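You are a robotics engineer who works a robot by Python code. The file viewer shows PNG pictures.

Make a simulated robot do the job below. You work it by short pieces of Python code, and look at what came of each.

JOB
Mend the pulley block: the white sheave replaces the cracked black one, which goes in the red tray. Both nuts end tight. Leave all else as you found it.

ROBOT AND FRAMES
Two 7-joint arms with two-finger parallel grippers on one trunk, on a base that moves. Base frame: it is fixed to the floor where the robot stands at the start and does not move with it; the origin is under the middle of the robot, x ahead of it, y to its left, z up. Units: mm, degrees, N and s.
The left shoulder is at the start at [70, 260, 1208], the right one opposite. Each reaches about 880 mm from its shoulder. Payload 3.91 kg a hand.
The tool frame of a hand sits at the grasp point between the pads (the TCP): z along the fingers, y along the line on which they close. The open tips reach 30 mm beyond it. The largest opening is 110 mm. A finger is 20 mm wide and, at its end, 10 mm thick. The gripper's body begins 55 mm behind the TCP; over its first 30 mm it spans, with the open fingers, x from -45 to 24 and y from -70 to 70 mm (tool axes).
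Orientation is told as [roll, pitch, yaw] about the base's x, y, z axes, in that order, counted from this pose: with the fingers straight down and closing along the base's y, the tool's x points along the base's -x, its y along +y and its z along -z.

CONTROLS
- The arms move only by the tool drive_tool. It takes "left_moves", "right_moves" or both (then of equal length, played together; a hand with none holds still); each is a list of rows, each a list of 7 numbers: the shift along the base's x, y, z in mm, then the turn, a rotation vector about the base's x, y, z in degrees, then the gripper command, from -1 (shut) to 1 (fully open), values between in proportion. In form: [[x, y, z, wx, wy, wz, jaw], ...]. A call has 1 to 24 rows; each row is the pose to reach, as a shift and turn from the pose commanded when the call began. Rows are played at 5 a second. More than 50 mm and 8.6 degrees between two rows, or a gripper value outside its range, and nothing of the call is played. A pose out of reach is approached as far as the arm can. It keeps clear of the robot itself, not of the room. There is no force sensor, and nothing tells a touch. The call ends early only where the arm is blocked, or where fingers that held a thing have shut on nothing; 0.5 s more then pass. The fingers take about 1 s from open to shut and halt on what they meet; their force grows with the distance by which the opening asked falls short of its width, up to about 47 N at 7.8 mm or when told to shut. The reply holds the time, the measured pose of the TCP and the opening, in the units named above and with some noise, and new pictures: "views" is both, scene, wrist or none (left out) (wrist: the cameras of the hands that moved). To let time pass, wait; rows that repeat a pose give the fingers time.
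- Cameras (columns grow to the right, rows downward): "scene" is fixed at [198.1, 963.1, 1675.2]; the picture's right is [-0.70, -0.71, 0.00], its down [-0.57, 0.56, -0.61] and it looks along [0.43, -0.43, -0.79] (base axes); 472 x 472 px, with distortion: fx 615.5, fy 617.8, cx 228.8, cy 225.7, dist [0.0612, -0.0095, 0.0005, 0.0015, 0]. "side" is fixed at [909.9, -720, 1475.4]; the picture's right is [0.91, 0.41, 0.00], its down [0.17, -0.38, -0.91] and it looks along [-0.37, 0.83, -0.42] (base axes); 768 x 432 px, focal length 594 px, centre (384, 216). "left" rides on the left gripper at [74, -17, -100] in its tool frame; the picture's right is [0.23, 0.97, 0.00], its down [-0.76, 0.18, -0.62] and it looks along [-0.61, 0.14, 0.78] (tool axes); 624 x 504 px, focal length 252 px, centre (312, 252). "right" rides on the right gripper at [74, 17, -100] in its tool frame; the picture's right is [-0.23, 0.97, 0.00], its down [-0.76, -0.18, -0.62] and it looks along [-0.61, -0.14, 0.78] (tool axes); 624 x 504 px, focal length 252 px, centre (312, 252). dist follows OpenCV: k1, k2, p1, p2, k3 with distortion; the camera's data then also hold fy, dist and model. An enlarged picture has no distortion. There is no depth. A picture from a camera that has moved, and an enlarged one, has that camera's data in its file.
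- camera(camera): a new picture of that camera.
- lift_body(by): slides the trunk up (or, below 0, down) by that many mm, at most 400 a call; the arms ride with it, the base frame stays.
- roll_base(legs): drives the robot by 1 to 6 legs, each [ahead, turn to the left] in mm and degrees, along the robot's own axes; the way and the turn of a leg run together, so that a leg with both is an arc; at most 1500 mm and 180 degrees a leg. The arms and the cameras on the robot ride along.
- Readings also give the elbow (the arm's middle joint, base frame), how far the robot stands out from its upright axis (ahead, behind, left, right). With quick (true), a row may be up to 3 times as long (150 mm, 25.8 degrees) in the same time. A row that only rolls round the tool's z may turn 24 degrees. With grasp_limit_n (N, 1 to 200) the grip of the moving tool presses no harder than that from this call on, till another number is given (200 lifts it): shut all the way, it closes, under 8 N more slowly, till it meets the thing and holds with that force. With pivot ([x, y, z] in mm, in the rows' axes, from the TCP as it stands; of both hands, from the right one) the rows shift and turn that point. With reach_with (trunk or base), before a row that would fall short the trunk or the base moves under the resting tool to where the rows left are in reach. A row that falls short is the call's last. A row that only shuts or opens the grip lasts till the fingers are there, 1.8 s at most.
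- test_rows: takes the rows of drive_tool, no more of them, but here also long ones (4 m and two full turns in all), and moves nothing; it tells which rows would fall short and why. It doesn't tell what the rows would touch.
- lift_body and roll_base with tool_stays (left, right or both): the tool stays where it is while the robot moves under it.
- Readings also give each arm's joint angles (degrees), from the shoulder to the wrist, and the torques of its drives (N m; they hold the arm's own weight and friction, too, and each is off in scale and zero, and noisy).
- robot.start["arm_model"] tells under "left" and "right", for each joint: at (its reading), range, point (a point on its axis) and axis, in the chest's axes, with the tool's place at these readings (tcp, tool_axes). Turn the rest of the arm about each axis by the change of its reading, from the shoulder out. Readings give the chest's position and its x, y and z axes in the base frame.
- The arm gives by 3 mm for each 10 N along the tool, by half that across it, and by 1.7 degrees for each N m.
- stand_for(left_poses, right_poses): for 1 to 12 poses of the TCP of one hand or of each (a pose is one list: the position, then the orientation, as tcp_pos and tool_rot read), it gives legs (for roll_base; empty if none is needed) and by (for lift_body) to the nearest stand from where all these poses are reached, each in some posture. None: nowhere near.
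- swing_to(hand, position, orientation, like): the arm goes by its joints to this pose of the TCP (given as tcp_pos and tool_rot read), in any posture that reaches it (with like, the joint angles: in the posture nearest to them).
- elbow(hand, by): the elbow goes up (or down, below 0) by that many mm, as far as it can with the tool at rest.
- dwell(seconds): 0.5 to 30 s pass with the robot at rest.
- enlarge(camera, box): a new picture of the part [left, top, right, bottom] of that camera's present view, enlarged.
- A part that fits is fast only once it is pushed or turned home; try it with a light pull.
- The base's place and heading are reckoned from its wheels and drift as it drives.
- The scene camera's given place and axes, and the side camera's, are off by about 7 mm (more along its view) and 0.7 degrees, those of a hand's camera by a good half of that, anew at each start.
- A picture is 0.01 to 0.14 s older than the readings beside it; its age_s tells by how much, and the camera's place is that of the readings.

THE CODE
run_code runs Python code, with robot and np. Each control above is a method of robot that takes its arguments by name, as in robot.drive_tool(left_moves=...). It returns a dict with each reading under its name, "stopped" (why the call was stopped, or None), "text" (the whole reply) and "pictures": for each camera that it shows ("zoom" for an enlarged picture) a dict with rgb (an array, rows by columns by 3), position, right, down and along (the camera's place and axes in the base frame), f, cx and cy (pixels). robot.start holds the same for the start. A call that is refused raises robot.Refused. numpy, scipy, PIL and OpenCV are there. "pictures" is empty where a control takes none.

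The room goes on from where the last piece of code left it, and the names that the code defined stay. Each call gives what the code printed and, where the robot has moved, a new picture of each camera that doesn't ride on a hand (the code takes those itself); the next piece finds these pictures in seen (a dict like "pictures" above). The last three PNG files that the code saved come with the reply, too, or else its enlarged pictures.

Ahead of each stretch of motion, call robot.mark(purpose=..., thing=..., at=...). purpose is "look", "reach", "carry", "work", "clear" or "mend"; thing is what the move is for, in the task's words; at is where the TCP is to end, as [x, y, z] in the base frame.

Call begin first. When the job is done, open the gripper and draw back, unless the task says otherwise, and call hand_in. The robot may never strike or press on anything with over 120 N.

Request:
begin()

```text
The code runs in /workdir/runs/start0.
t: 0.0
left_tcp_pos: [524.5, 371.6, 1070.6]
left_tool_rot: [0.0, 0.1, 0.0]
left_grip_width: 110.0
left_joint angles: [121.1, 44.4, -116.1, 97.9, -83.6, 21.0, 139.7]
left_joint torques: [15.25, -6.21, 8.17, -2.76, 0.1, -0.05, 0.07]
left_elbow: [324.9, 504.7, 1345.8]
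right_tcp_pos: [380.6, -63.4, 1120.5]
right_tool_rot: [0.1, -0.1, 0.0]
right_grip_width: 110.0
right_joint angles: [134.7, 10.0, -107.6, 123.0, -57.2, 31.8, -154.5]
right_joint torques: [15.56, 2.36, 5.74, -3.05, 0.03, -0.28, 0.04]
right_elbow: [344.9, -296.4, 1467.1]
trunk travel left (down, up): [-718.0, 222.0]
robot x, y, heading: [0.9, 1.8, 0.1]
stands out: [579.0, 284.0, 586.0, 372.0]
chest position: [0.3, -0.6, 1208.3]
chest axes: [[1.0, 0.0, -0.0002], [0.0, 1.0, -0.0001], [0.0002, 0.0001, 1.0]]
at 0 s; pictures: scene, side
```

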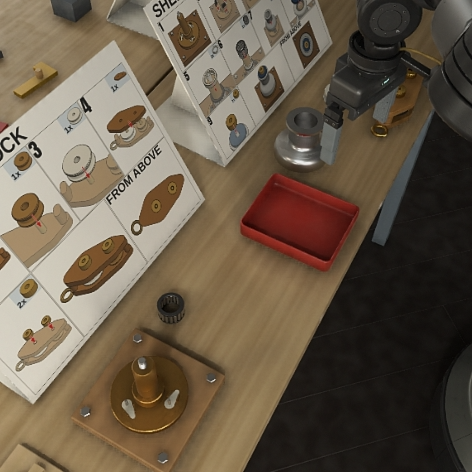

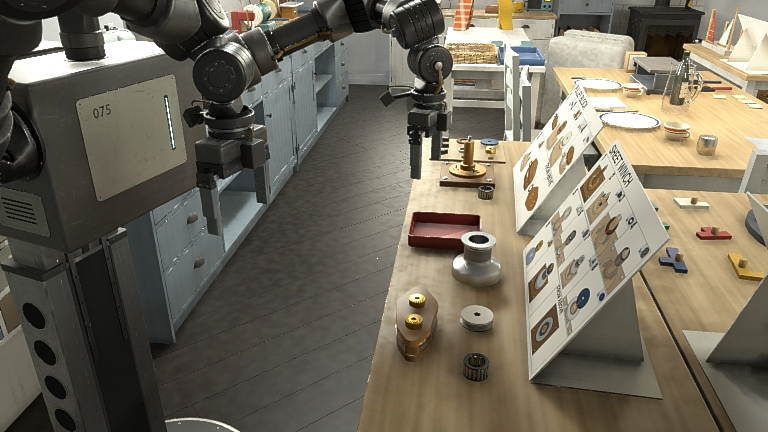

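```python
from PIL import Image
import cv2
def save(p,name):
    Image.fromarray(np.asarray(p['rgb']).astype(np.uint8)).save(name)
print(robot.start.keys())
print(robot.start['arm_model'])
r=robot.enlarge(camera='scene',box=[0,30,230,400]); save(r['pictures']['zoom'],'a.png'); print(r['text'])
print({k:v for k,v in r['pictures']['zoom'].items() if k!='rgb'}, r['pictures']['zoom']['rgb'].shape)
r=robot.enlarge(camera='side',box=[380,270,520,390]); save(r['pictures']['zoom'],'b.png')
r=robot.enlarge(camera='side',box=[500,70,680,400]); save(r['pictures']['zoom'],'c.png')
```

```text
dict_keys(['stopped', 'text', 't', 'left_tcp_pos', 'left_tool_rot', 'left_grip_width', 'left_joint angles', 'left_joint torques', 'left_elbow', 'right_tcp_pos', 'right_tool_rot', 'right_grip_width', 'right_joint angles', 'right_joint torques', 'right_elbow', 'trunk travel left (down, up)', 'robot x, y, heading', 'stands out', 'chest position', 'chest axes', 'pictures', 'arm_model'])
{'left': {'at': [121.1, 44.39, -116.13, 97.94, -83.65, 21.0, 139.68], 'range': [[-66.0, 170.0], [-23.0, 147.0], [-147.0, 147.0], [2.0, 144.0], [-84.0, 84.0], [-115.0, 115.0], [-172.0, 172.0]], 'point': [[69.8, 187.6, 0.1], [69.8, 260.0, 0.1], [139.3, 339.4, 42.0], [325.1, 504.7, 138.2], [503.4, 353.6, 125.4], [524.6, 371.6, 53.0], [524.6, 371.6, -2.0]], 'axis': [[0.0, -1.0, -0.0001], [-0.5166, -0.0001, 0.8562], [-0.6119, -0.6994, -0.3693], [0.2001, 0.3148, -0.9278], [-0.7117, -0.6041, -0.3585], [-0.6471, 0.7624, -0.0001], [-0.0002, -0.0001, 1.0]], 'slides': [False, False, False, False, False, False, False], 'tcp': [524.6, 371.6, -137.0], 'tool_axes': [[-1.0, 0.0, -0.0002], [0.0, 1.0, 0.0001], [0.0002, 0.0001, -1.0]]}, 'right': {'at': [134.71, 10.01, -107.6, 123.01, -57.22, 31.82, -154.49], 'range': [[-66.0, 170.0],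 [-23.0, 147.0], [-147.0, 147.0], [2.0, 144.0], [-84.0, 84.0], [-115.0, 115.0], [-172.0, 172.0]], 'point': [[69.8, -188.0, 0.1], [69.8, -260.3, 0.0], [149.2, -280.1, 78.7], [344.8, -297.0, 259.2], [344.4, -81.0, 168.8], [381.4, -63.4, 103.0], [381.4, -63.4, 48.0]], 'axis': [[0.0, -1.0, -0.0001], [0.7036, 0.0001, -0.7106], [0.6998, -0.1738, 0.6929], [-0.6333, 0.2977, 0.7143], [0.7668, 0.3657, 0.5275], [-0.4305, 0.9026, 0.0], [0.0002, 0.0002, -1.0]], 'slides': [False, False, False, False, False, False, False], 'tcp': [381.4, -63.4, -87.0], 'tool_axes': [[-1.0, 0.0002, -0.0002], [0.0002, 1.0, 0.0002], [0.0002, 0.0002, -1.0]]}}
1.29 times; it has an f, cx and cy of its own
{'position': array([ 198.1,  963.1, 1675.2]), 'right': array([-0.7012, -0.713 ,  0.    ]), 'down': array([-0.5653,  0.5559, -0.6095]), 'along': array([ 0.4346, -0.4273, -0.7928]), 'f': 792.3, 'cx': 313.4, 'cy': 249.5, 'age_s': 0.032} (472, 472, 3)
at 0 s; pictures: a.png, b.png, c.png
```

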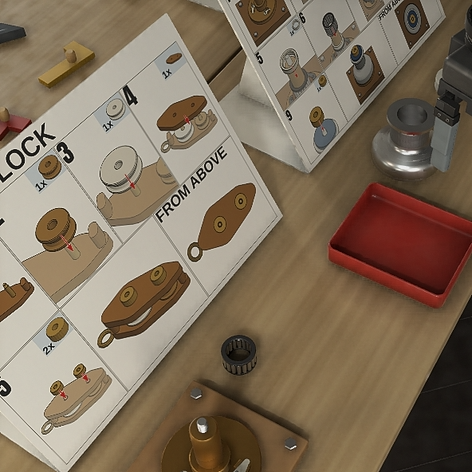

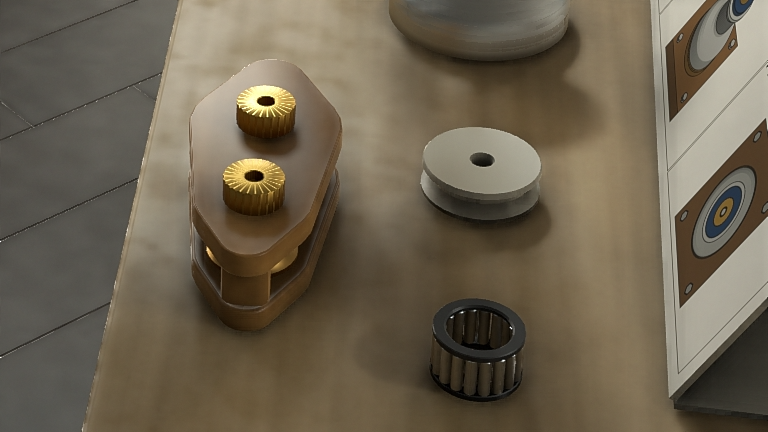

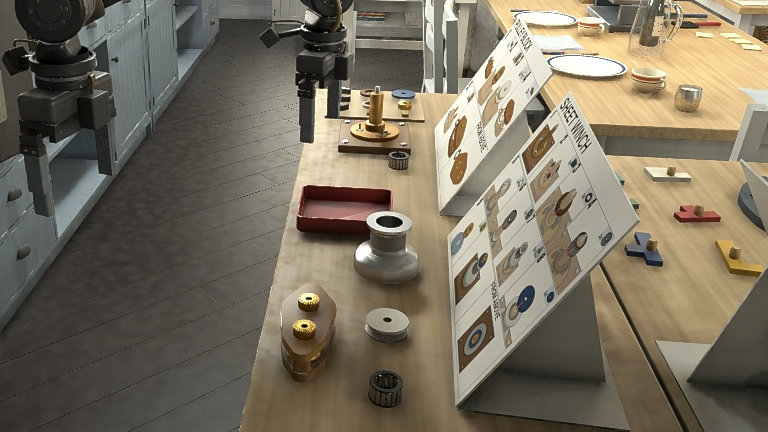

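```python
r=robot.enlarge(camera='scene',box=[0,40,170,230]); save(r['pictures']['zoom'],'a.png')
r=robot.enlarge(camera='scene',box=[0,220,150,400]); save(r['pictures']['zoom'],'b.png')
r=robot.enlarge(camera='scene',box=[350,55,440,145]); save(r['pictures']['zoom'],'c.png')
```

```text
at 0 s; pictures: a.png, b.png, c.png
```

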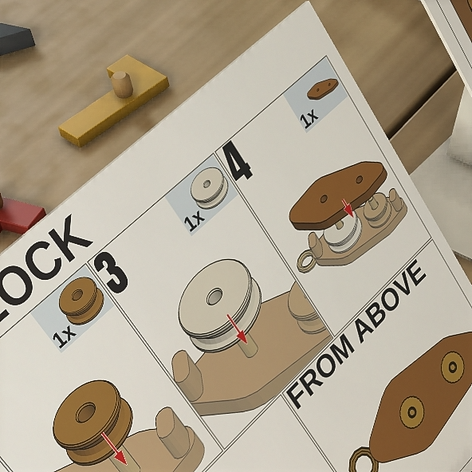

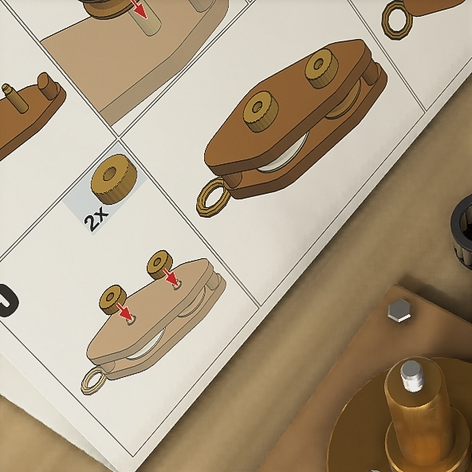

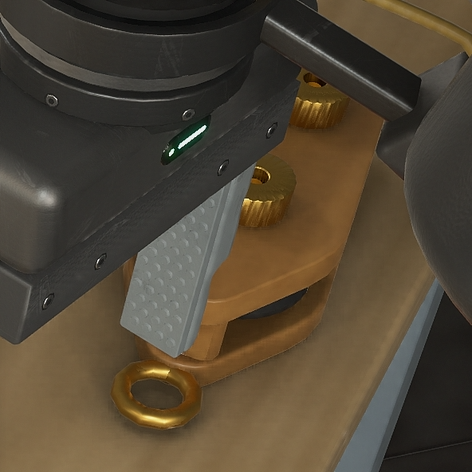

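```python
r=robot.camera(camera='left'); save(r['pictures']['left'],'a.png'); L0=r['pictures']['left']
r=robot.camera(camera='right'); save(r['pictures']['right'],'b.png'); R0=r['pictures']['right']
print({k:v for k,v in L0.items() if k!='rgb'});print({k:v for k,v in R0.items() if k!='rgb'})
r=robot.enlarge(camera='side',box=[366,280,466,370]); save(r['pictures']['zoom'],'c.png')
```

```text
{'position': array([ 450.3,  354.3, 1171.4]), 'right': array([-0.2284,  0.9735,  0.001 ]), 'down': array([0.7624, 0.1782, 0.622 ]), 'along': array([ 0.6055,  0.1428, -0.783 ]), 'f': 252.1, 'cx': 312.0, 'cy': 252.0, 'age_s': 0.032}
{'position': array([ 308. ,  -45.2, 1220.7]), 'right': array([ 2.277e-01,  9.737e-01, -1.000e-04]), 'down': array([ 0.7613, -0.1779,  0.6235]), 'along': array([ 0.6072, -0.1421, -0.7818]), 'f': 252.1, 'cx': 312.0, 'cy': 252.0, 'age_s': 0.017}
at 0 s; pictures: a.png, b.png, c.png
```

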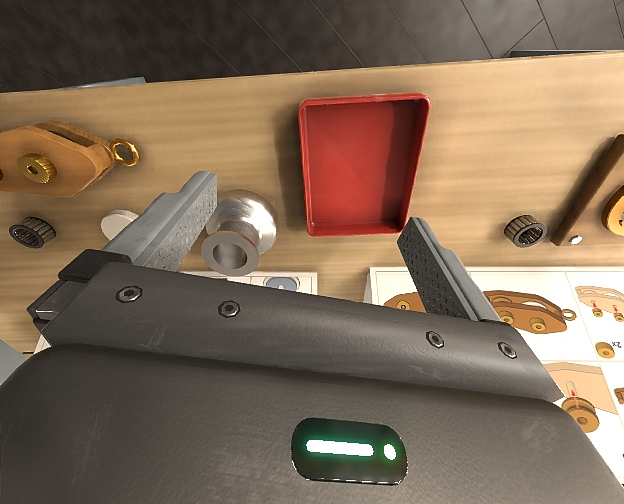

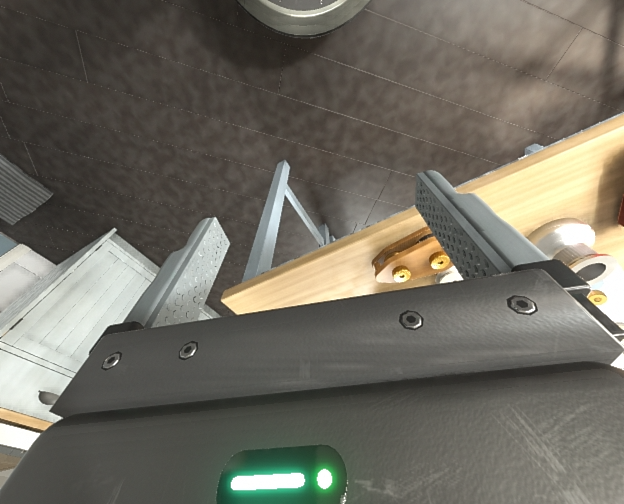

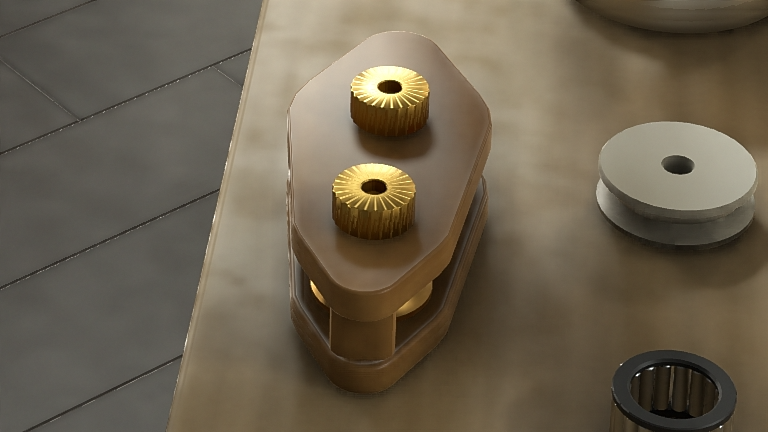

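```python
def zoom(cam,box,name=None):
    r=robot.enlarge(camera=cam,box=[int(b) for b in box]); p=r['pictures']['zoom']
    if name: save(p,name)
    return p
def ray(p,u,v):
    d=np.array(p['along'])+np.array(p['right'])*(u-p['cx'])/p['f']+np.array(p['down'])*(v-p['cy'])/p.get('fy',p['f'])
    return np.array(p['position'],float),d/np.linalg.norm(d)
def onz(p,u,v,z):
    o,d=ray(p,u,v); return o+d*(z-o[2])/d[2]
def proj(p,X):
    d=np.array(X,float)-p['position']; a=d@p['along']
    return np.stack([p['cx']+p['f']*(d@p['right'])/a, p['cy']+p.get('fy',p['f'])*(d@p['down'])/a],-1)
def tri(obs):
    A=np.zeros((3,3));b=np.zeros(3);rs=[]
    for p,u,v in obs:
        o,d=ray(p,u,v);M=np.eye(3)-np.outer(d,d);A+=M;b+=M@o;rs.append((o,M))
    X=np.linalg.solve(A,b)
    return X,[round(float(np.linalg.norm(M@(X-o))),1) for o,M in rs]
ZL=zoom('left',[0,100,160,230],'a.png')
ZR=zoom('right',[360,210,480,307],'b.png')
ZS=zoom('side',[380,270,520,390],'c.png')
ZC=zoom('scene',[350,55,440,145])
for p in (ZL,ZR,ZS): print({k:v for k,v in p.items() if k!='rgb'})
```

```text
{'position': array([ 450.3,  354.3, 1171.4]), 'right': array([-0.2284,  0.9735,  0.001 ]), 'down': array([0.7624, 0.1782, 0.622 ]), 'along': array([ 0.6055,  0.1428, -0.783 ]), 'f': 977.4, 'cx': 1209.6, 'cy': 589.3, 'age_s': 0.032}
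{'position': array([ 308. ,  -45.2, 1220.7]), 'right': array([ 2.277e-01,  9.737e-01, -1.000e-04]), 'down': array([ 0.7613, -0.1779,  0.6235]), 'along': array([ 0.6072, -0.1421, -0.7818]), 'f': 1309.9, 'cx': -249.2, 'cy': 218.2, 'age_s': 0.017}
{'position': array([ 909.9, -720. , 1475.4]), 'right': array([0.9133, 0.4073, 0.    ]), 'down': array([ 0.17  , -0.3811, -0.9088]), 'along': array([-0.3702,  0.83  , -0.4173]), 'f': 2136.4, 'cx': 146.4, 'cy': -194.4, 'age_s': 0.023}
at 0 s; pictures: a.png, b.png, c.png
```

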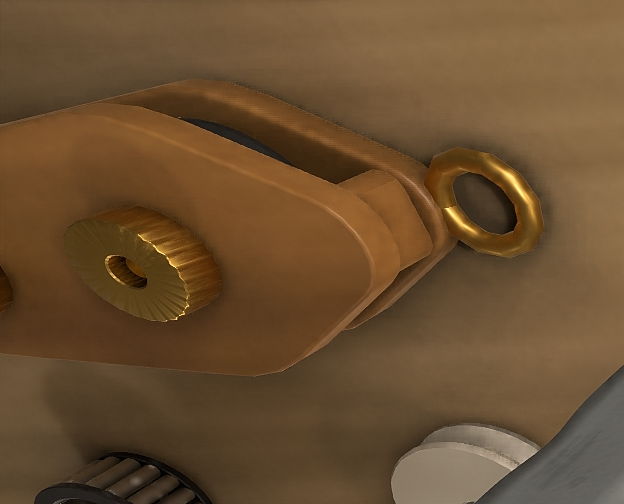

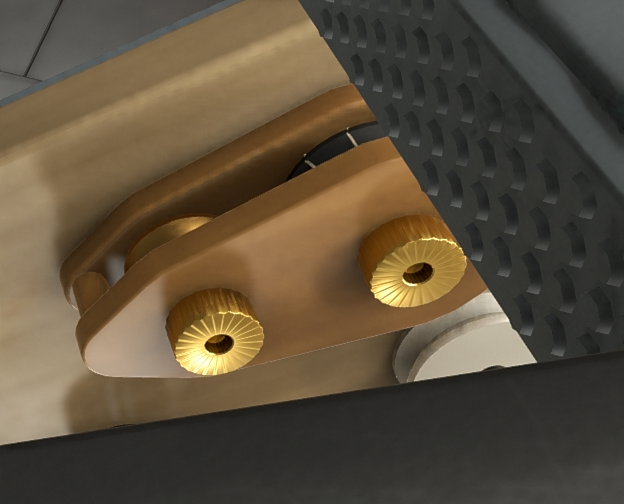

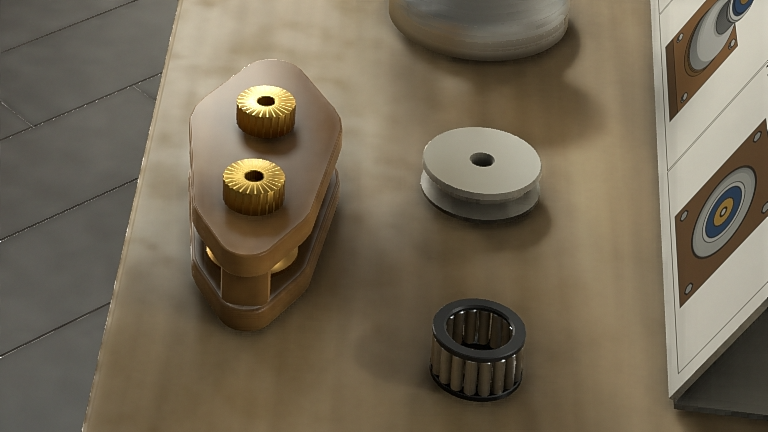

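```python
nA=tri([(ZL,126,270),(ZR,417,273),(ZS,266,101),(ZC,259,175)]);print('nutA',nA)
print(tri([(ZL,126,270),(ZR,417,273)]),tri([(ZL,126,270),(ZS,266,101)]),tri([(ZR,417,273),(ZS,266,101)]))
nB=tri([(ZR,219,344),(ZS,254,176),(ZC,314,80)]);print('nutB',nB)
print(tri([(ZR,219,344),(ZS,254,176)]))
print('eye',tri([(ZL,485,203),(ZC,157,394)]))
print('sheave',tri([(ZS,482,159),(ZR,495,373)]))
S0=robot.start['pictures']['side']; C0=robot.start['pictures']['scene']
print({k:v for k,v in C0.items() if k!='rgb'})
ZT=zoom('scene',[230,160,370,290],'a.png')
ZT2=zoom('side',[395,195,515,295],'b.png')
ZT3=zoom('left',[270,80,460,250],'c.png')
```

```text
nutA (array([612.3884703 ,  98.15784638, 916.80478346]), [4.6, 4.0, 5.8, 9.9])
(array([610.73763589,  94.41918681, 915.01245715]), [1.9, 1.9]) (array([606.62071955,  99.94304868, 918.82668896]), [0.4, 0.4]) (array([608.45415407,  93.1166065 , 921.73721498]), [1.7, 1.7])
nutB (array([631.64078302,  39.31542013, 916.09327049]), [4.7, 7.6, 8.9])
(array([625.57557163,  34.25343065, 921.14788299]), [1.4, 1.4])
eye (array([610.68070564, 143.35452407, 838.11885027]), [6.5, 6.5])
sheave (array([702.91029987, 141.98698372, 884.35458938]), [1.9, 1.9])
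{'position': array([ 198.1,  963.1, 1675.2]), 'right': array([-0.7012, -0.713 ,  0.    ]), 'down': array([-0.5653,  0.5559, -0.6095]), 'along': array([ 0.4346, -0.4273, -0.7928]), 'f': 615.5, 'cx': 228.8, 'cy': 225.7, 'fy': 617.8, 'dist': array([ 0.0612, -0.0095,  0.0005,  0.0015,  0.    ]), 'model': 'radial', 'age_s': 0.032}
at 0 s; pictures: a.png, b.png, c.png
```

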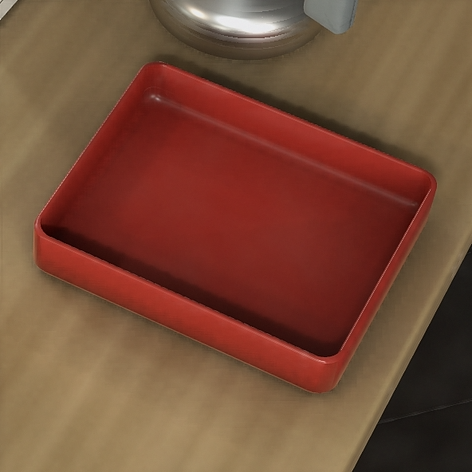

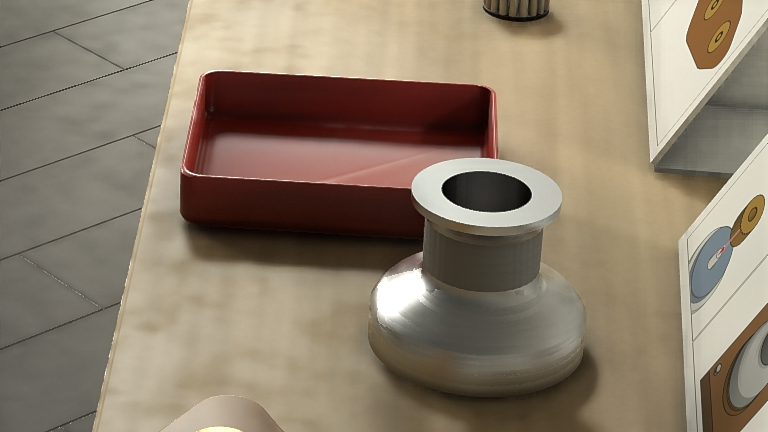

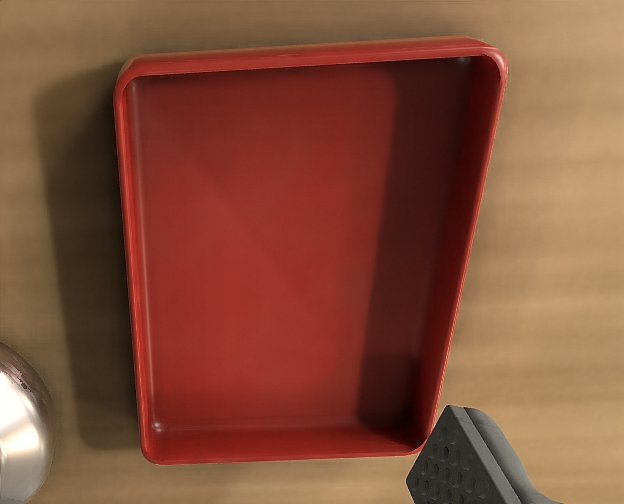

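```python
for o in ([(ZT,432,178),(ZT2,184,172),(ZT3,120,80)],[(ZT,333,358),(ZT2,204,73),(ZT3,501,55)],[(ZT,39,226),(ZT2,492,88),(ZT3,420,452)],[(ZT,154,64),(ZT3,146,459)]):
    print(tri(o), tri(o[1:]) if len(o)>2 else '')
print('drum top',tri([(ZT2,487,191),(L0,230,256)]))
print('bearing top',tri([(ZS,479,328),(L0,28,236)]))
for z in (845,855,865):
    print(z,'edge',onz(S0,360,430,z).round(),onz(S0,408,210,z).round(),onz(L0,2,93,z).round(),onz(L0,300,72,z).round(),onz(L0,620,53,z).round(),onz(R0,222,291,z).round(),onz(R0,622,114,z).round())
    print('  card', onz(S0,530,380,z).round(),onz(S0,523,252,z).round(), onz(L0,318,272,z).round(), onz(L0,370,268,z).round(),onz(S0,516,233,z).round())
    print('  sheave', onz(ZS,482,159,z+20).round(), 'bearing',onz(ZS,479,328,z+28).round())
```

```text
(array([495.1443463 , 359.10256093, 897.10971989]), [12.0, 7.6, 6.4]) (array([491.1695798 , 352.63117268, 902.61803711]), [1.1, 1.1])
(array([460.60608666, 475.48038754, 896.61405022]), [11.5, 8.3, 6.1]) (array([457.57156699, 465.23559535, 904.56669976]), [1.1, 1.1])
(array([607.95959031, 518.87650708, 896.75620268]), [9.2, 6.6, 7.0]) (array([602.93452942, 509.40417249, 902.60527888]), [2.1, 2.1])
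(array([654.59583135, 396.80079751, 876.3442552 ]), [4.5, 4.5]) 
drum top (array([654.5463449 , 305.25705678, 946.1351414 ]), [2.3, 2.3])
bearing top (array([736.22589523,  18.05167953, 884.35426081]), [1.8, 1.8])
845 edge [ 617. -148.  845.] [392. 593. 845.] [563.  31. 845.] [469. 346. 845.] [380. 660. 845.] [ 661. -329.  845.] [465. 340. 845.]
  card [817.  58. 845.] [715. 484. 845.] [744. 434. 845.] [714. 520. 845.] [679. 574. 845.]
  sheave [696. 174. 865.] bearing [734.  34. 873.]
855 edge [ 622. -157.  855.] [401. 573. 855.] [559.  41. 855.] [469. 346. 855.] [382. 650. 855.] [ 651. -321.  855.] [461. 330. 855.]
  card [818.  46. 855.] [718. 465. 855.] [735. 432. 855.] [706. 515. 855.] [683. 553. 855.]
  sheave [700. 159. 875.] bearing [737.  21. 883.]
865 edge [ 627. -166.  865.] [409. 552. 865.] [556.  50. 865.] [468. 347. 865.] [384. 641. 865.] [ 642. -314.  865.] [457. 320. 865.]
  card [820.  33. 865.] [721. 446. 865.] [726. 430. 865.] [698. 510. 865.] [687. 532. 865.]
  sheave [703. 144. 885.] bearing [740.   9. 893.]
at 0 s; pictures: none, as the robot has not moved
```

```python
r=robot.stand_for(left_poses=[[608,93,900,0,0,-74],[702,150,890,0,0,-74],[548,430,900,0,0,-74]],right_poses=[[608,93,935,0,0,0],[625,34,935,0,0,-150],[608,93,990,0,0,-74],[670,-110,890,0,0,0]])
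print(r['text'])
p=zoom('scene',[350,0,472,260],'a.png')
p=zoom('right',[200,120,480,340],'b.png')
p=zoom('side',[100,280,420,432],'c.png')
print(onz(R0,284,162,0),onz(R0,303,37,100),onz(R0,303,37,200),onz(C0,378,243,0))
```

```text
legs: [[150.0, 0.0]]
by: 0.0
[ 684.91904434 -272.15411584    0.        ] [265.1757129  -66.65062343 100.        ] [268.99692171 -64.73658547 200.        ] [ 712.73125701 -246.07050022    0.        ]
at 0 s; pictures: scene, side, a.png, b.png, c.png
```

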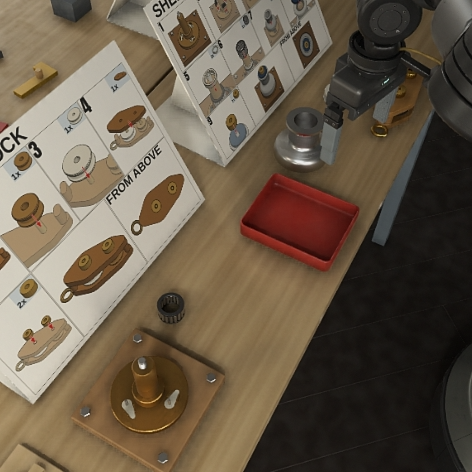

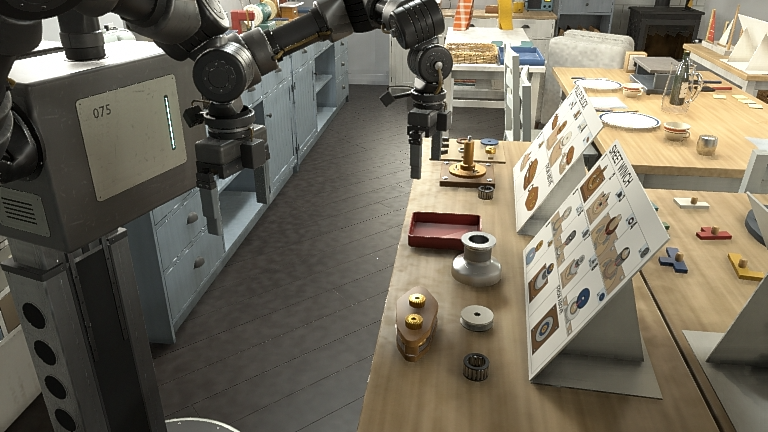

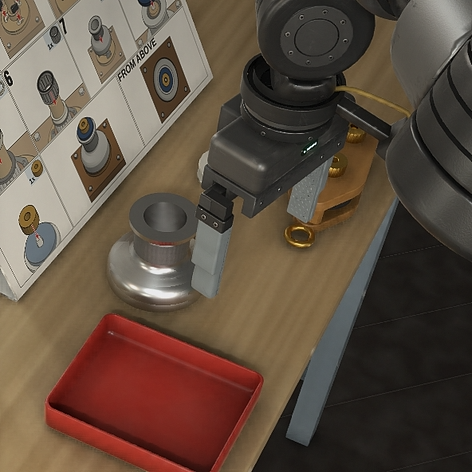

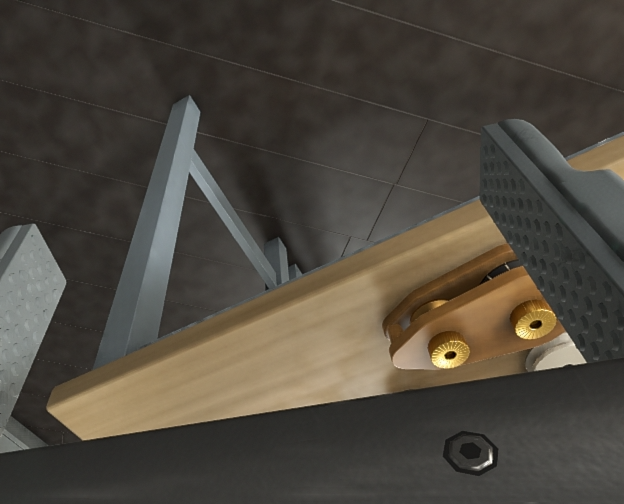

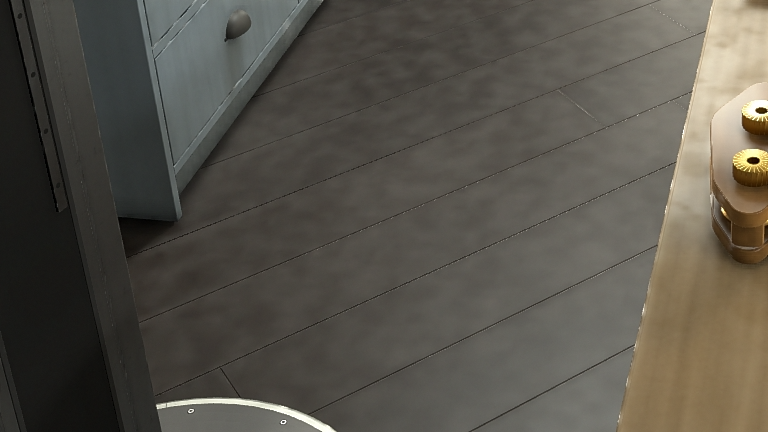

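```python
from scipy.spatial.transform import Rotation as Rot
from scipy.optimize import least_squares
AM=robot.start['arm_model']
R_DOWN=np.diag([-1.,1,-1])
def rpy2R(rpy): return Rot.from_euler('xyz',rpy,degrees=True).as_matrix()@R_DOWN
def R2rpy(R): return Rot.from_matrix(R@R_DOWN.T).as_euler('xyz',degrees=True)
def fk(h,q,pts=False):
    m=AM[h];R=np.eye(3);t=np.zeros(3);P=[]
    for i in range(7):
        a=np.array(m['axis'][i]);a=a/np.linalg.norm(a);p=np.array(m['point'][i])
        P.append(R@p+t)
        Ri=Rot.from_rotvec(a*np.radians(q[i]-m['at'][i])).as_matrix()
        t=R@(p-Ri@p)+t;R=R@Ri
    out=(R@np.array(m['tcp'])+t,R@np.array(m['tool_axes']).T)
    return out+(np.array(P),) if pts else out
def ik(h,pos,R,chest,q0,w=0.02):
    rg=np.array(AM[h]['range']);q0=np.clip(q0,rg[:,0]+.1,rg[:,1]-.1)
    def f(q):
        p,Rq=fk(h,q)
        return np.r_[p+chest-pos,np.degrees(Rot.from_matrix(Rq@R.T).as_rotvec())*3,w*(q-q0)[:6]]
    s=least_squares(f,q0,bounds=(rg[:,0],rg[:,1]))
    return s.x.round(1),round(float(np.linalg.norm(s.fun[:6])),1),(fk(h,s.x,True)[2][3]+chest).round()
for cz in (1208,1130):
  ch=np.array([170,0,cz]);print(cz)
  for pos,yaw in (([625,34,935],0),([608,93,935],0),([680,-110,890],0),([608,93,1000],-74)):
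    print('R',pos,yaw,ik('right',np.array(pos),rpy2R([0,0,yaw]),ch,np.array(AM['right']['at'])))
  for pos,yaw in (([608,93,905],-74),([702,150,890],-74),([548,430,895],-74)):
    print('L',pos,yaw,ik('left',np.array(pos),rpy2R([0,0,yaw]),ch,np.array(AM['left']['at'])))
```

```text
1208
R [625, 34, 935] 0 (array([ 110.9,   -9.8, -121.4,   96.9,  -53. ,   16.5, -163.6]), 0.0, array([ 590., -170., 1325.]))
R [608, 93, 935] 0 (array([ 111.3,  -18.5, -120.6,   90.1,  -52.3,   20.1, -160.2]), 0.0, array([ 572., -115., 1321.]))
R [680, -110, 890] 0 (array([ 114.5,   -0.9, -147. ,  101.7,  -30.7,   14.3, -172. ]), 2.4, array([ 595., -238., 1341.]))
R [608, 93, 1000] -74 (array([ 118.9,  -16.6, -116.4,   91.7,  -53.9,   26.6,  -85.7]), 0.0, array([ 557., -126., 1368.]))
L [608, 93, 905] -74 (array([  99. ,   12.2, -111.1,  113.6,  -68.9,    0.5,  115.8]), 0.0, array([ 613.,  312., 1256.]))
L [702, 150, 890] -74 (array([  97.6,   17.6, -114.7,   94.8,  -67.1,    5.4,   92.7]), 0.0, array([ 608.,  347., 1244.]))
L [548, 430, 895] -74 (array([ 107. ,   67.2, -124.6,  124.8,  -70.8,   -5.1,   70.7]), 0.0, array([ 408.,  599., 1241.]))
1130
R [625, 34, 935] 0 (array([ 119.8,   -7.7, -116.8,   98.5,  -55.1,   24.9, -163.1]), 0.0, array([ 569., -182., 1303.]))
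R [608, 93, 935] 0 (array([ 120.4,  -16.2, -115.7,   91.7,  -54.3,   28.1, -159.8]), 0.0, array([ 553., -128., 1298.]))
R [680, -110, 890] 0 (array([ 124.3,    1.2, -144.3,  104.8,  -32.1,   22. , -172. ]), 0.0, array([ 567., -250., 1323.]))
R [608, 93, 1000] -74 (array([ 127.5,  -14.7, -112.5,   90.4,  -56.2,   35.9,  -87.2]), 0.0, array([ 531., -137., 1339.]))
L [608, 93, 905] -74 (array([ 108.2,   13.6, -106.6,  116.9,  -71.3,   10.4,  118.4]), 0.0, array([ 599.,  320., 1239.]))
L [702, 150, 890] -74 (array([ 105.9,   18.6, -111.7,   98.1,  -71.6,   12.7,   94.6]), 0.0, array([ 597.,  353., 1220.]))
L [548, 430, 895] -74 (array([ 118.7,   68.5, -120.4,  128.9,  -81. ,    5.8,   74.1]), 0.0, array([ 391.,  602., 1195.]))
at 0 s; pictures: none, as the robot has not moved
```

```python
robot.mark(purpose='reach',thing='pulley block',at=[556,2,1120])
r=robot.roll_base(legs=[[170,8]]); print(r['text']); last=r
R1=robot.camera(camera='right')['pictures']['right']; save(R1,'a.png')
L1=robot.camera(camera='left')['pictures']['left']; save(L1,'b.png')
```

```text
t: 2.1
left_tcp_pos: [639.9, 451.9, 1070.8]
left_tool_rot: [0.0, 0.1, 7.8]
left_grip_width: 110.0
left_joint angles: [121.1, 44.4, -116.1, 98.0, -83.7, 21.0, 139.7]
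left_joint torques: [15.39, -5.95, 8.3, -2.25, 0.15, -0.12, 0.1]
left_elbow: [425.7, 557.7, 1345.7]
right_tcp_pos: [557.5, 1.5, 1120.7]
right_tool_rot: [0.0, -0.1, 7.8]
right_grip_width: 110.0
right_joint angles: [134.7, 10.0, -107.6, 122.9, -57.2, 31.8, -154.5]
right_joint torques: [15.78, 2.4, 5.75, -2.87, 0.03, -0.38, 0.09]
right_elbow: [557.9, -236.2, 1467.3]
trunk travel left (down, up): [-718.0, 222.0]
robot x, y, heading: [174.4, 8.7, 8.0]
stands out: [577.0, 284.0, 586.0, 373.0]
chest position: [171.1, 10.8, 1208.0]
chest axes: [[0.9907, 0.136, 0.0009], [-0.136, 0.9907, 0.0002], [-0.0009, -0.0003, 1.0]]
at 2 s; pictures: scene, side, a.png, b.png
```

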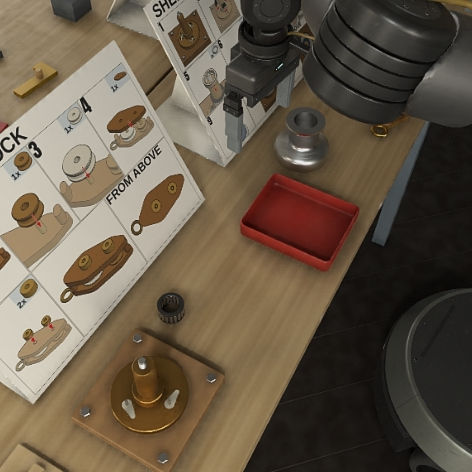

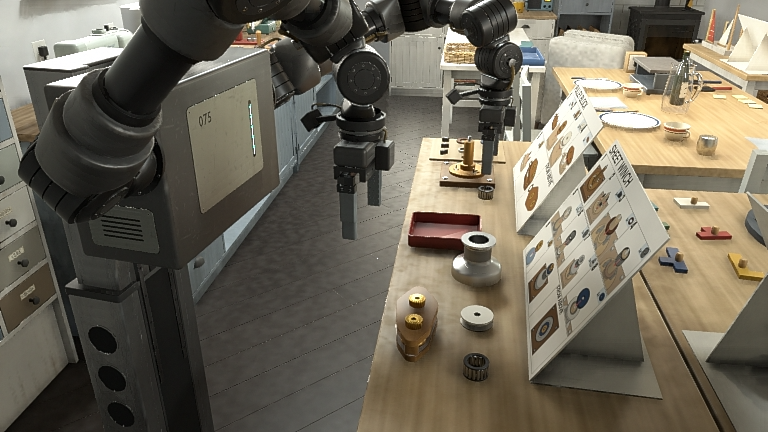

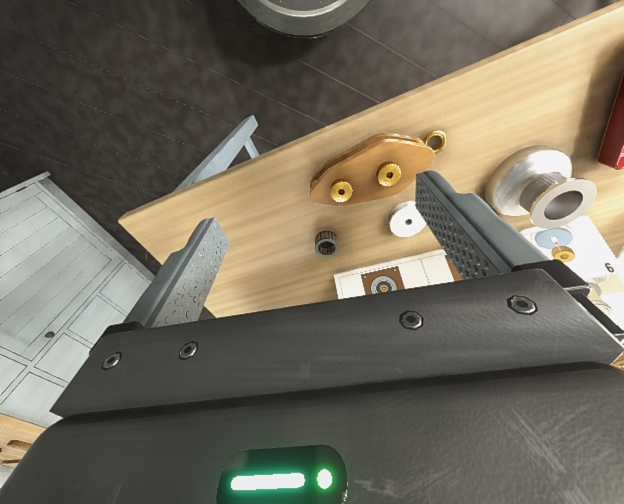

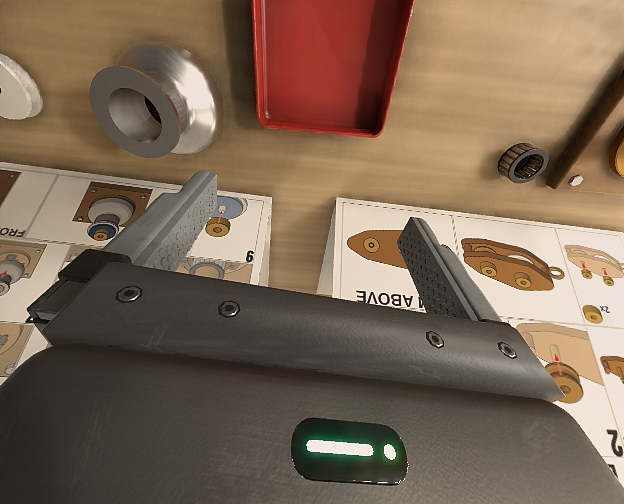

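```python
def ortho(M):
    U,_,Vt=np.linalg.svd(M);return U@Vt
def campose(ps):
    pos=np.mean([p['position'] for p in ps],0)
    M=ortho(np.mean([np.stack([p['right'],p['down'],p['along']],1) for p in ps],0))
    return pos,M
def shots(cam,boxes,names=None,extra=4):
    ps=[zoom(cam,b,names[i] if names else None) for i,b in enumerate(boxes)]
    ex=[robot.camera(camera=cam)['pictures'][cam] for _ in range(extra)] if cam in('left','right') else []
    pos,M=campose(ps+ex)
    if ex: print('pose sd',np.std([p['position'] for p in ps+ex],0).round(2),pos.round(1))
    for p in ps+ex: p.update(position=pos,right=M[:,0],down=M[:,1],along=M[:,2],cam=cam)
    return ps+ex[-1:]
V1=shots('right',[[305,115,455,236],[300,170,440,283],[480,130,620,243]],['a.png','b.png','c.png'])
r=robot.camera(camera='right');print(r.keys(),r['text'])
```

```text
pose sd [0. 0. 0.] [ 481.4    9.9 1220.4]
dict_keys(['stopped', 'text', 'taken', 'pictures']) taken
at 2 s; pictures: a.png, b.png, c.png
```

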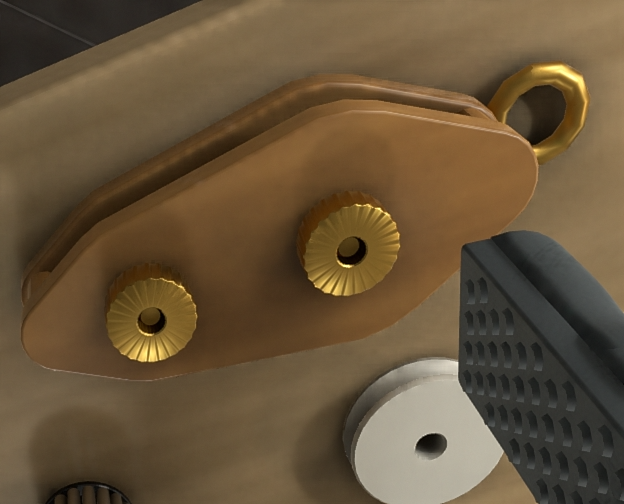

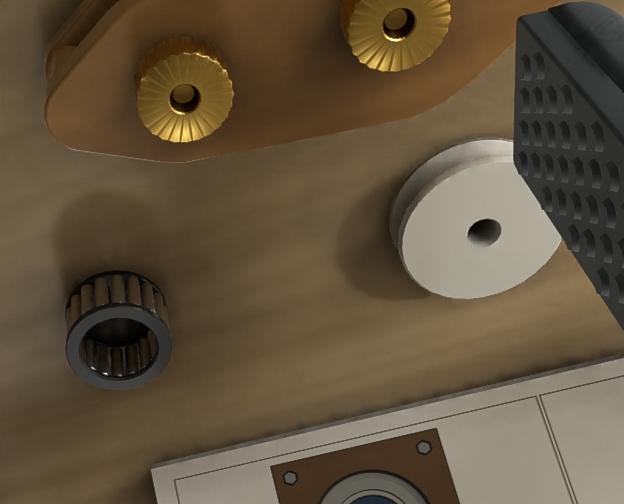

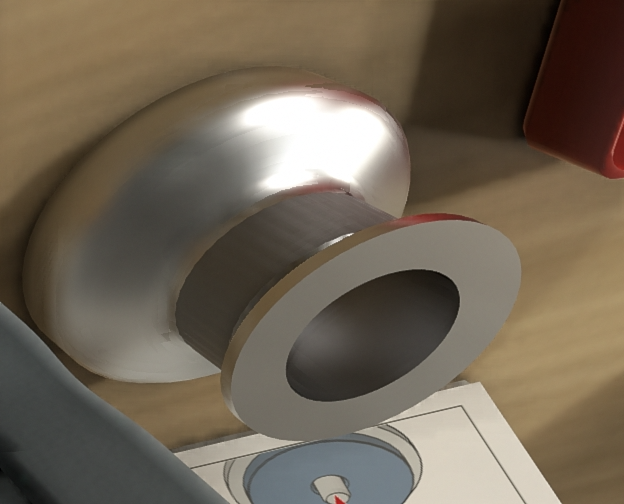

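```python
from scipy.spatial.transform import Slerp
OBS=[] # (picture, name, u, v)
def add(p,**k):
    for n,(u,v) in k.items(): OBS.append((p,n,u,v))
add(V1[0],A=(352,250),B=(152,320.5),W=(431,446),ring=(540,114)); add(V1[1],bear=(118.5,347),card=(151,467)); add(V1[2],drum=(373,335))
cmd={'right':dict(p=np.array([557.3,2.2,1120.6]),yaw=7.8,w=110.),'left':dict(p=np.array([639.9,451.9,1070.8]),yaw=7.8,w=110.)}
LOG=[]
def jaw(w): return float(np.clip(w/55-1,-1,1))
def path_rows(h,wps,step=45,dyaw=8.4):
    c=cmd[h];p0=c['p'].copy();y0=c['yaw'];p=p0.copy();y=y0;w=c['w'];rows=[]
    for wp in wps:
        q=np.array(wp.get('p',p),float);yy=wp.get('yaw',y);w=wp.get('w',w)
        n=wp.get('n') or max(1,int(np.ceil(max(np.linalg.norm(q-p)/wp.get('step',step),abs(yy-y)/wp.get('dyaw',dyaw))-1e-6)))
        for i in range(1,n+1):
            s=i/n;rows.append([*map(float,p+(q-p)*s-p0),0.,0.,float(y+(yy-y)*s-y0),jaw(w)])
        p=q;y=yy
    return rows,dict(p=p,yaw=y,w=w)
def show(r,h):
    print(f"t{r['t']} {h} pos",r[h+'_tcp_pos'],'rot',r[h+'_tool_rot'],'w',r[h+'_grip_width'],'| cmd',cmd[h]['p'].round(1),round(cmd[h]['yaw'],1),'\n   q',r[h+'_joint angles'],'tq',r[h+'_joint torques'],'stop',r['stopped'])
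def go(h,wps,step=45,dyaw=8.4,**kw):
    global last
    rows,end=path_rows(h,wps,step,dyaw)
    r=robot.drive_tool(**{h+'_moves':rows},**kw);last=r
    cmd[h].update(end);LOG.append((h,{k:dict(v) for k,v in cmd.items()},{k:v for k,v in r.items() if k!='pictures'}))
    show(r,h)
    if r['stopped'] or 'short' in r['text']: print(r['text'])
    return r
robot.mark(purpose='reach',thing='first nut',at=[625,34,938])
r=go('right',[dict(p=[610,30,1040],yaw=-150)],dyaw=23)
def boxat(p,X,hw):
    u,v=proj(p,X);hh=hw*504/624
    u=np.clip(u,hw,624-hw);v=np.clip(v,hh,504-hh)
    return [u-hw,v-hh,u+hw,v+hh]
F=robot.camera(camera='right')['pictures']['right'];save(F,'a.png')
V2=shots('right',[boxat(F,[617,64,920],110)],['b.png'],extra=1)
```

```text
Traceback (most recent call last):
  File "code11", line 30, in <module>
    r=go('right',[dict(p=[610,30,1040],yaw=-150)],dyaw=23)
  File "code11", line 24, in go
    r=robot.drive_tool(**{h+'_moves':rows},**kw);last=r
Refused: row 1 steps farther than a row can; nothing moved
at 2 s; pictures: scene, side
```

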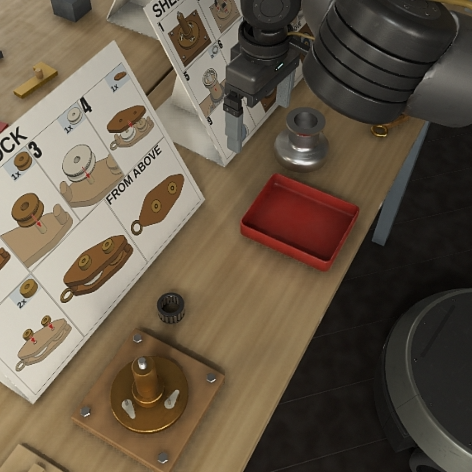

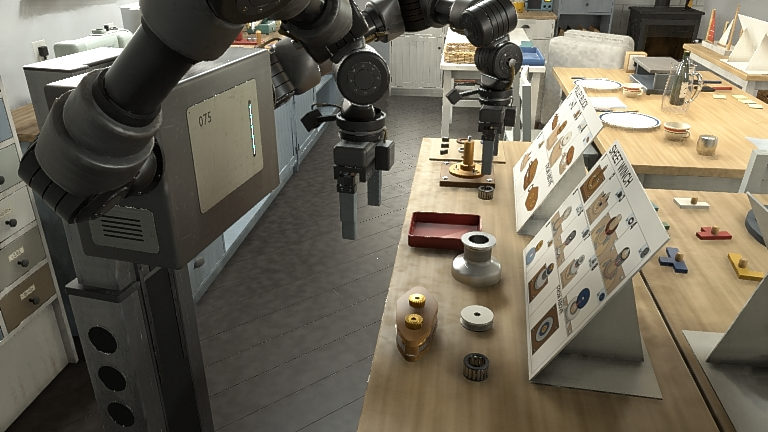

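```python
def boxat(p,X,hw):
    u,v=proj(p,X);hh=hw*504/624
    u=np.clip(u,hw,624-hw);v=np.clip(v,hh,504-hh)
    return [u-hw,v-hh,u+hw,v+hh]
r=go('right',[dict(p=[612,32,1040],yaw=-150)])
F=robot.camera(camera='right')['pictures']['right'];save(F,'a.png')
V2=shots('right',[boxat(F,[617,74,920],125)],['b.png'],extra=1)
```

```text
t6.5 right pos [613.3, 31.9, 1041.2] rot [0.1, 0.0, -150.0] w 110.0 | cmd [ 612.   32. 1040.] -150 
   q [117.7, 6.0, -107.0, 111.2, -67.1, 20.7, -6.9] tq [18.9, 2.6, 7.05, -1.54, -0.05, -0.39, 0.05] stop None
pose sd [0. 0. 0.] [ 685.2   52.9 1139.3]
at 7 s; pictures: scene, side, a.png, b.png
```

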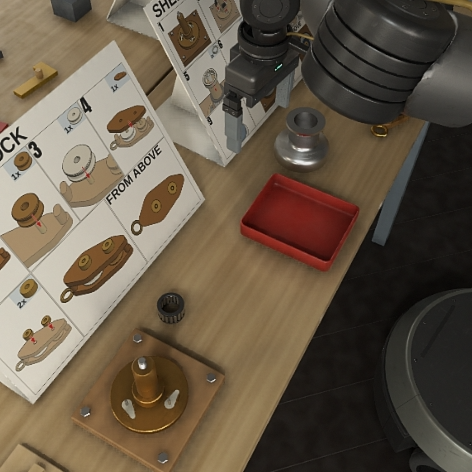

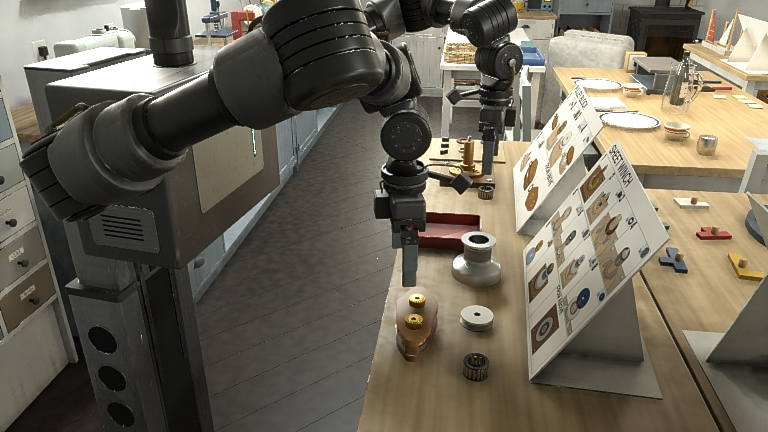

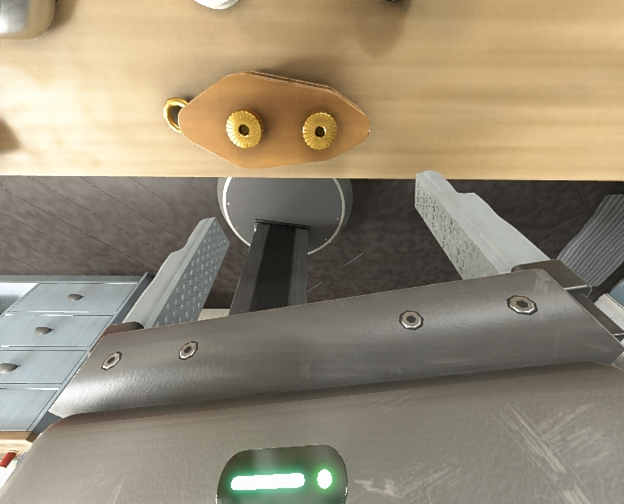

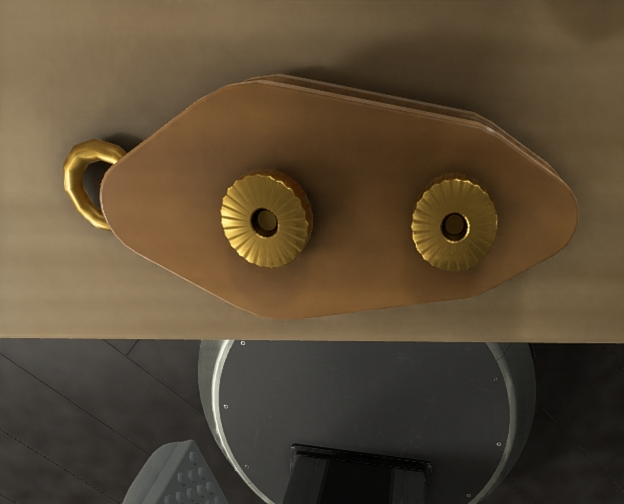

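```python
CAMN={'right':(np.array([74,17.3,-100.]),ortho(np.array([[-0.2282,0.9736,0],[-0.7618,-0.1785,-0.6228],[-0.6063,-0.1421,0.7824]]).T)),
      'left':(np.array([74,-17.3,-100.]),ortho(np.array([[0.2282,0.9736,0],[-0.7618,0.1785,-0.6228],[-0.6063,0.1421,0.7824]]).T))}
def tag(ps,h,pos=None,R=None):
    # TCP pose belonging to the pictures: blend of command, reading, and the camera's place
    p=ps[0];M=np.stack([p['right'],p['down'],p['along']],1);Rt=ortho(M)@CAMN[h][1].T;pc=p['position']-Rt@CAMN[h][0]
    if pos is None: pos=(2*cmd[h]['p']+np.array(last[h+'_tcp_pos'])+pc)/4
    if R is None: R=ortho(Rt+rpy2R(last[h+'_tool_rot']))
    st=dict(h=h,pos=np.array(pos,float),R=R)
    for p in ps:p['st']=st
    print('tcp by cam',pc.round(1),R2rpy(Rt).round(2))
tag(V1,'right',[557.3,2.2,1120.6],rpy2R([0,-0.05,7.8]));tag(V2,'right')
add(V2[0],A=(264.5,221.5),B=(455,226.5))
print(tri([(V1[0],352,250),(V2[0],264.5,221.5)]),tri([(V1[0],152,320.5),(V2[0],455,226.5)]))
G=shots('right',[[170,200,274,284],[390,155,494,239],[195,90,345,211]],['a.png','b.png','c.png'],extra=1);tag(G,'right')
```

```text
tcp by cam [ 557.2    3.  1120.5] [ 0.05 -0.06  7.88]
tcp by cam [ 612.4   30.6 1039.4] [ 7.0000e-02 -1.2000e-01 -1.4994e+02]
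(array([616.2985054 ,  96.15011713, 902.20758651]), [2.7, 2.7]) (array([634.09209721,  32.94780915, 903.98597327]), [3.3, 3.3])
pose sd [0. 0. 0.] [ 685.2   52.9 1139.3]
tcp by cam [ 612.4   30.6 1039.4] [ 7.0000e-02 -1.2000e-01 -1.4994e+02]
at 7 s; pictures: a.png, b.png, c.png
```

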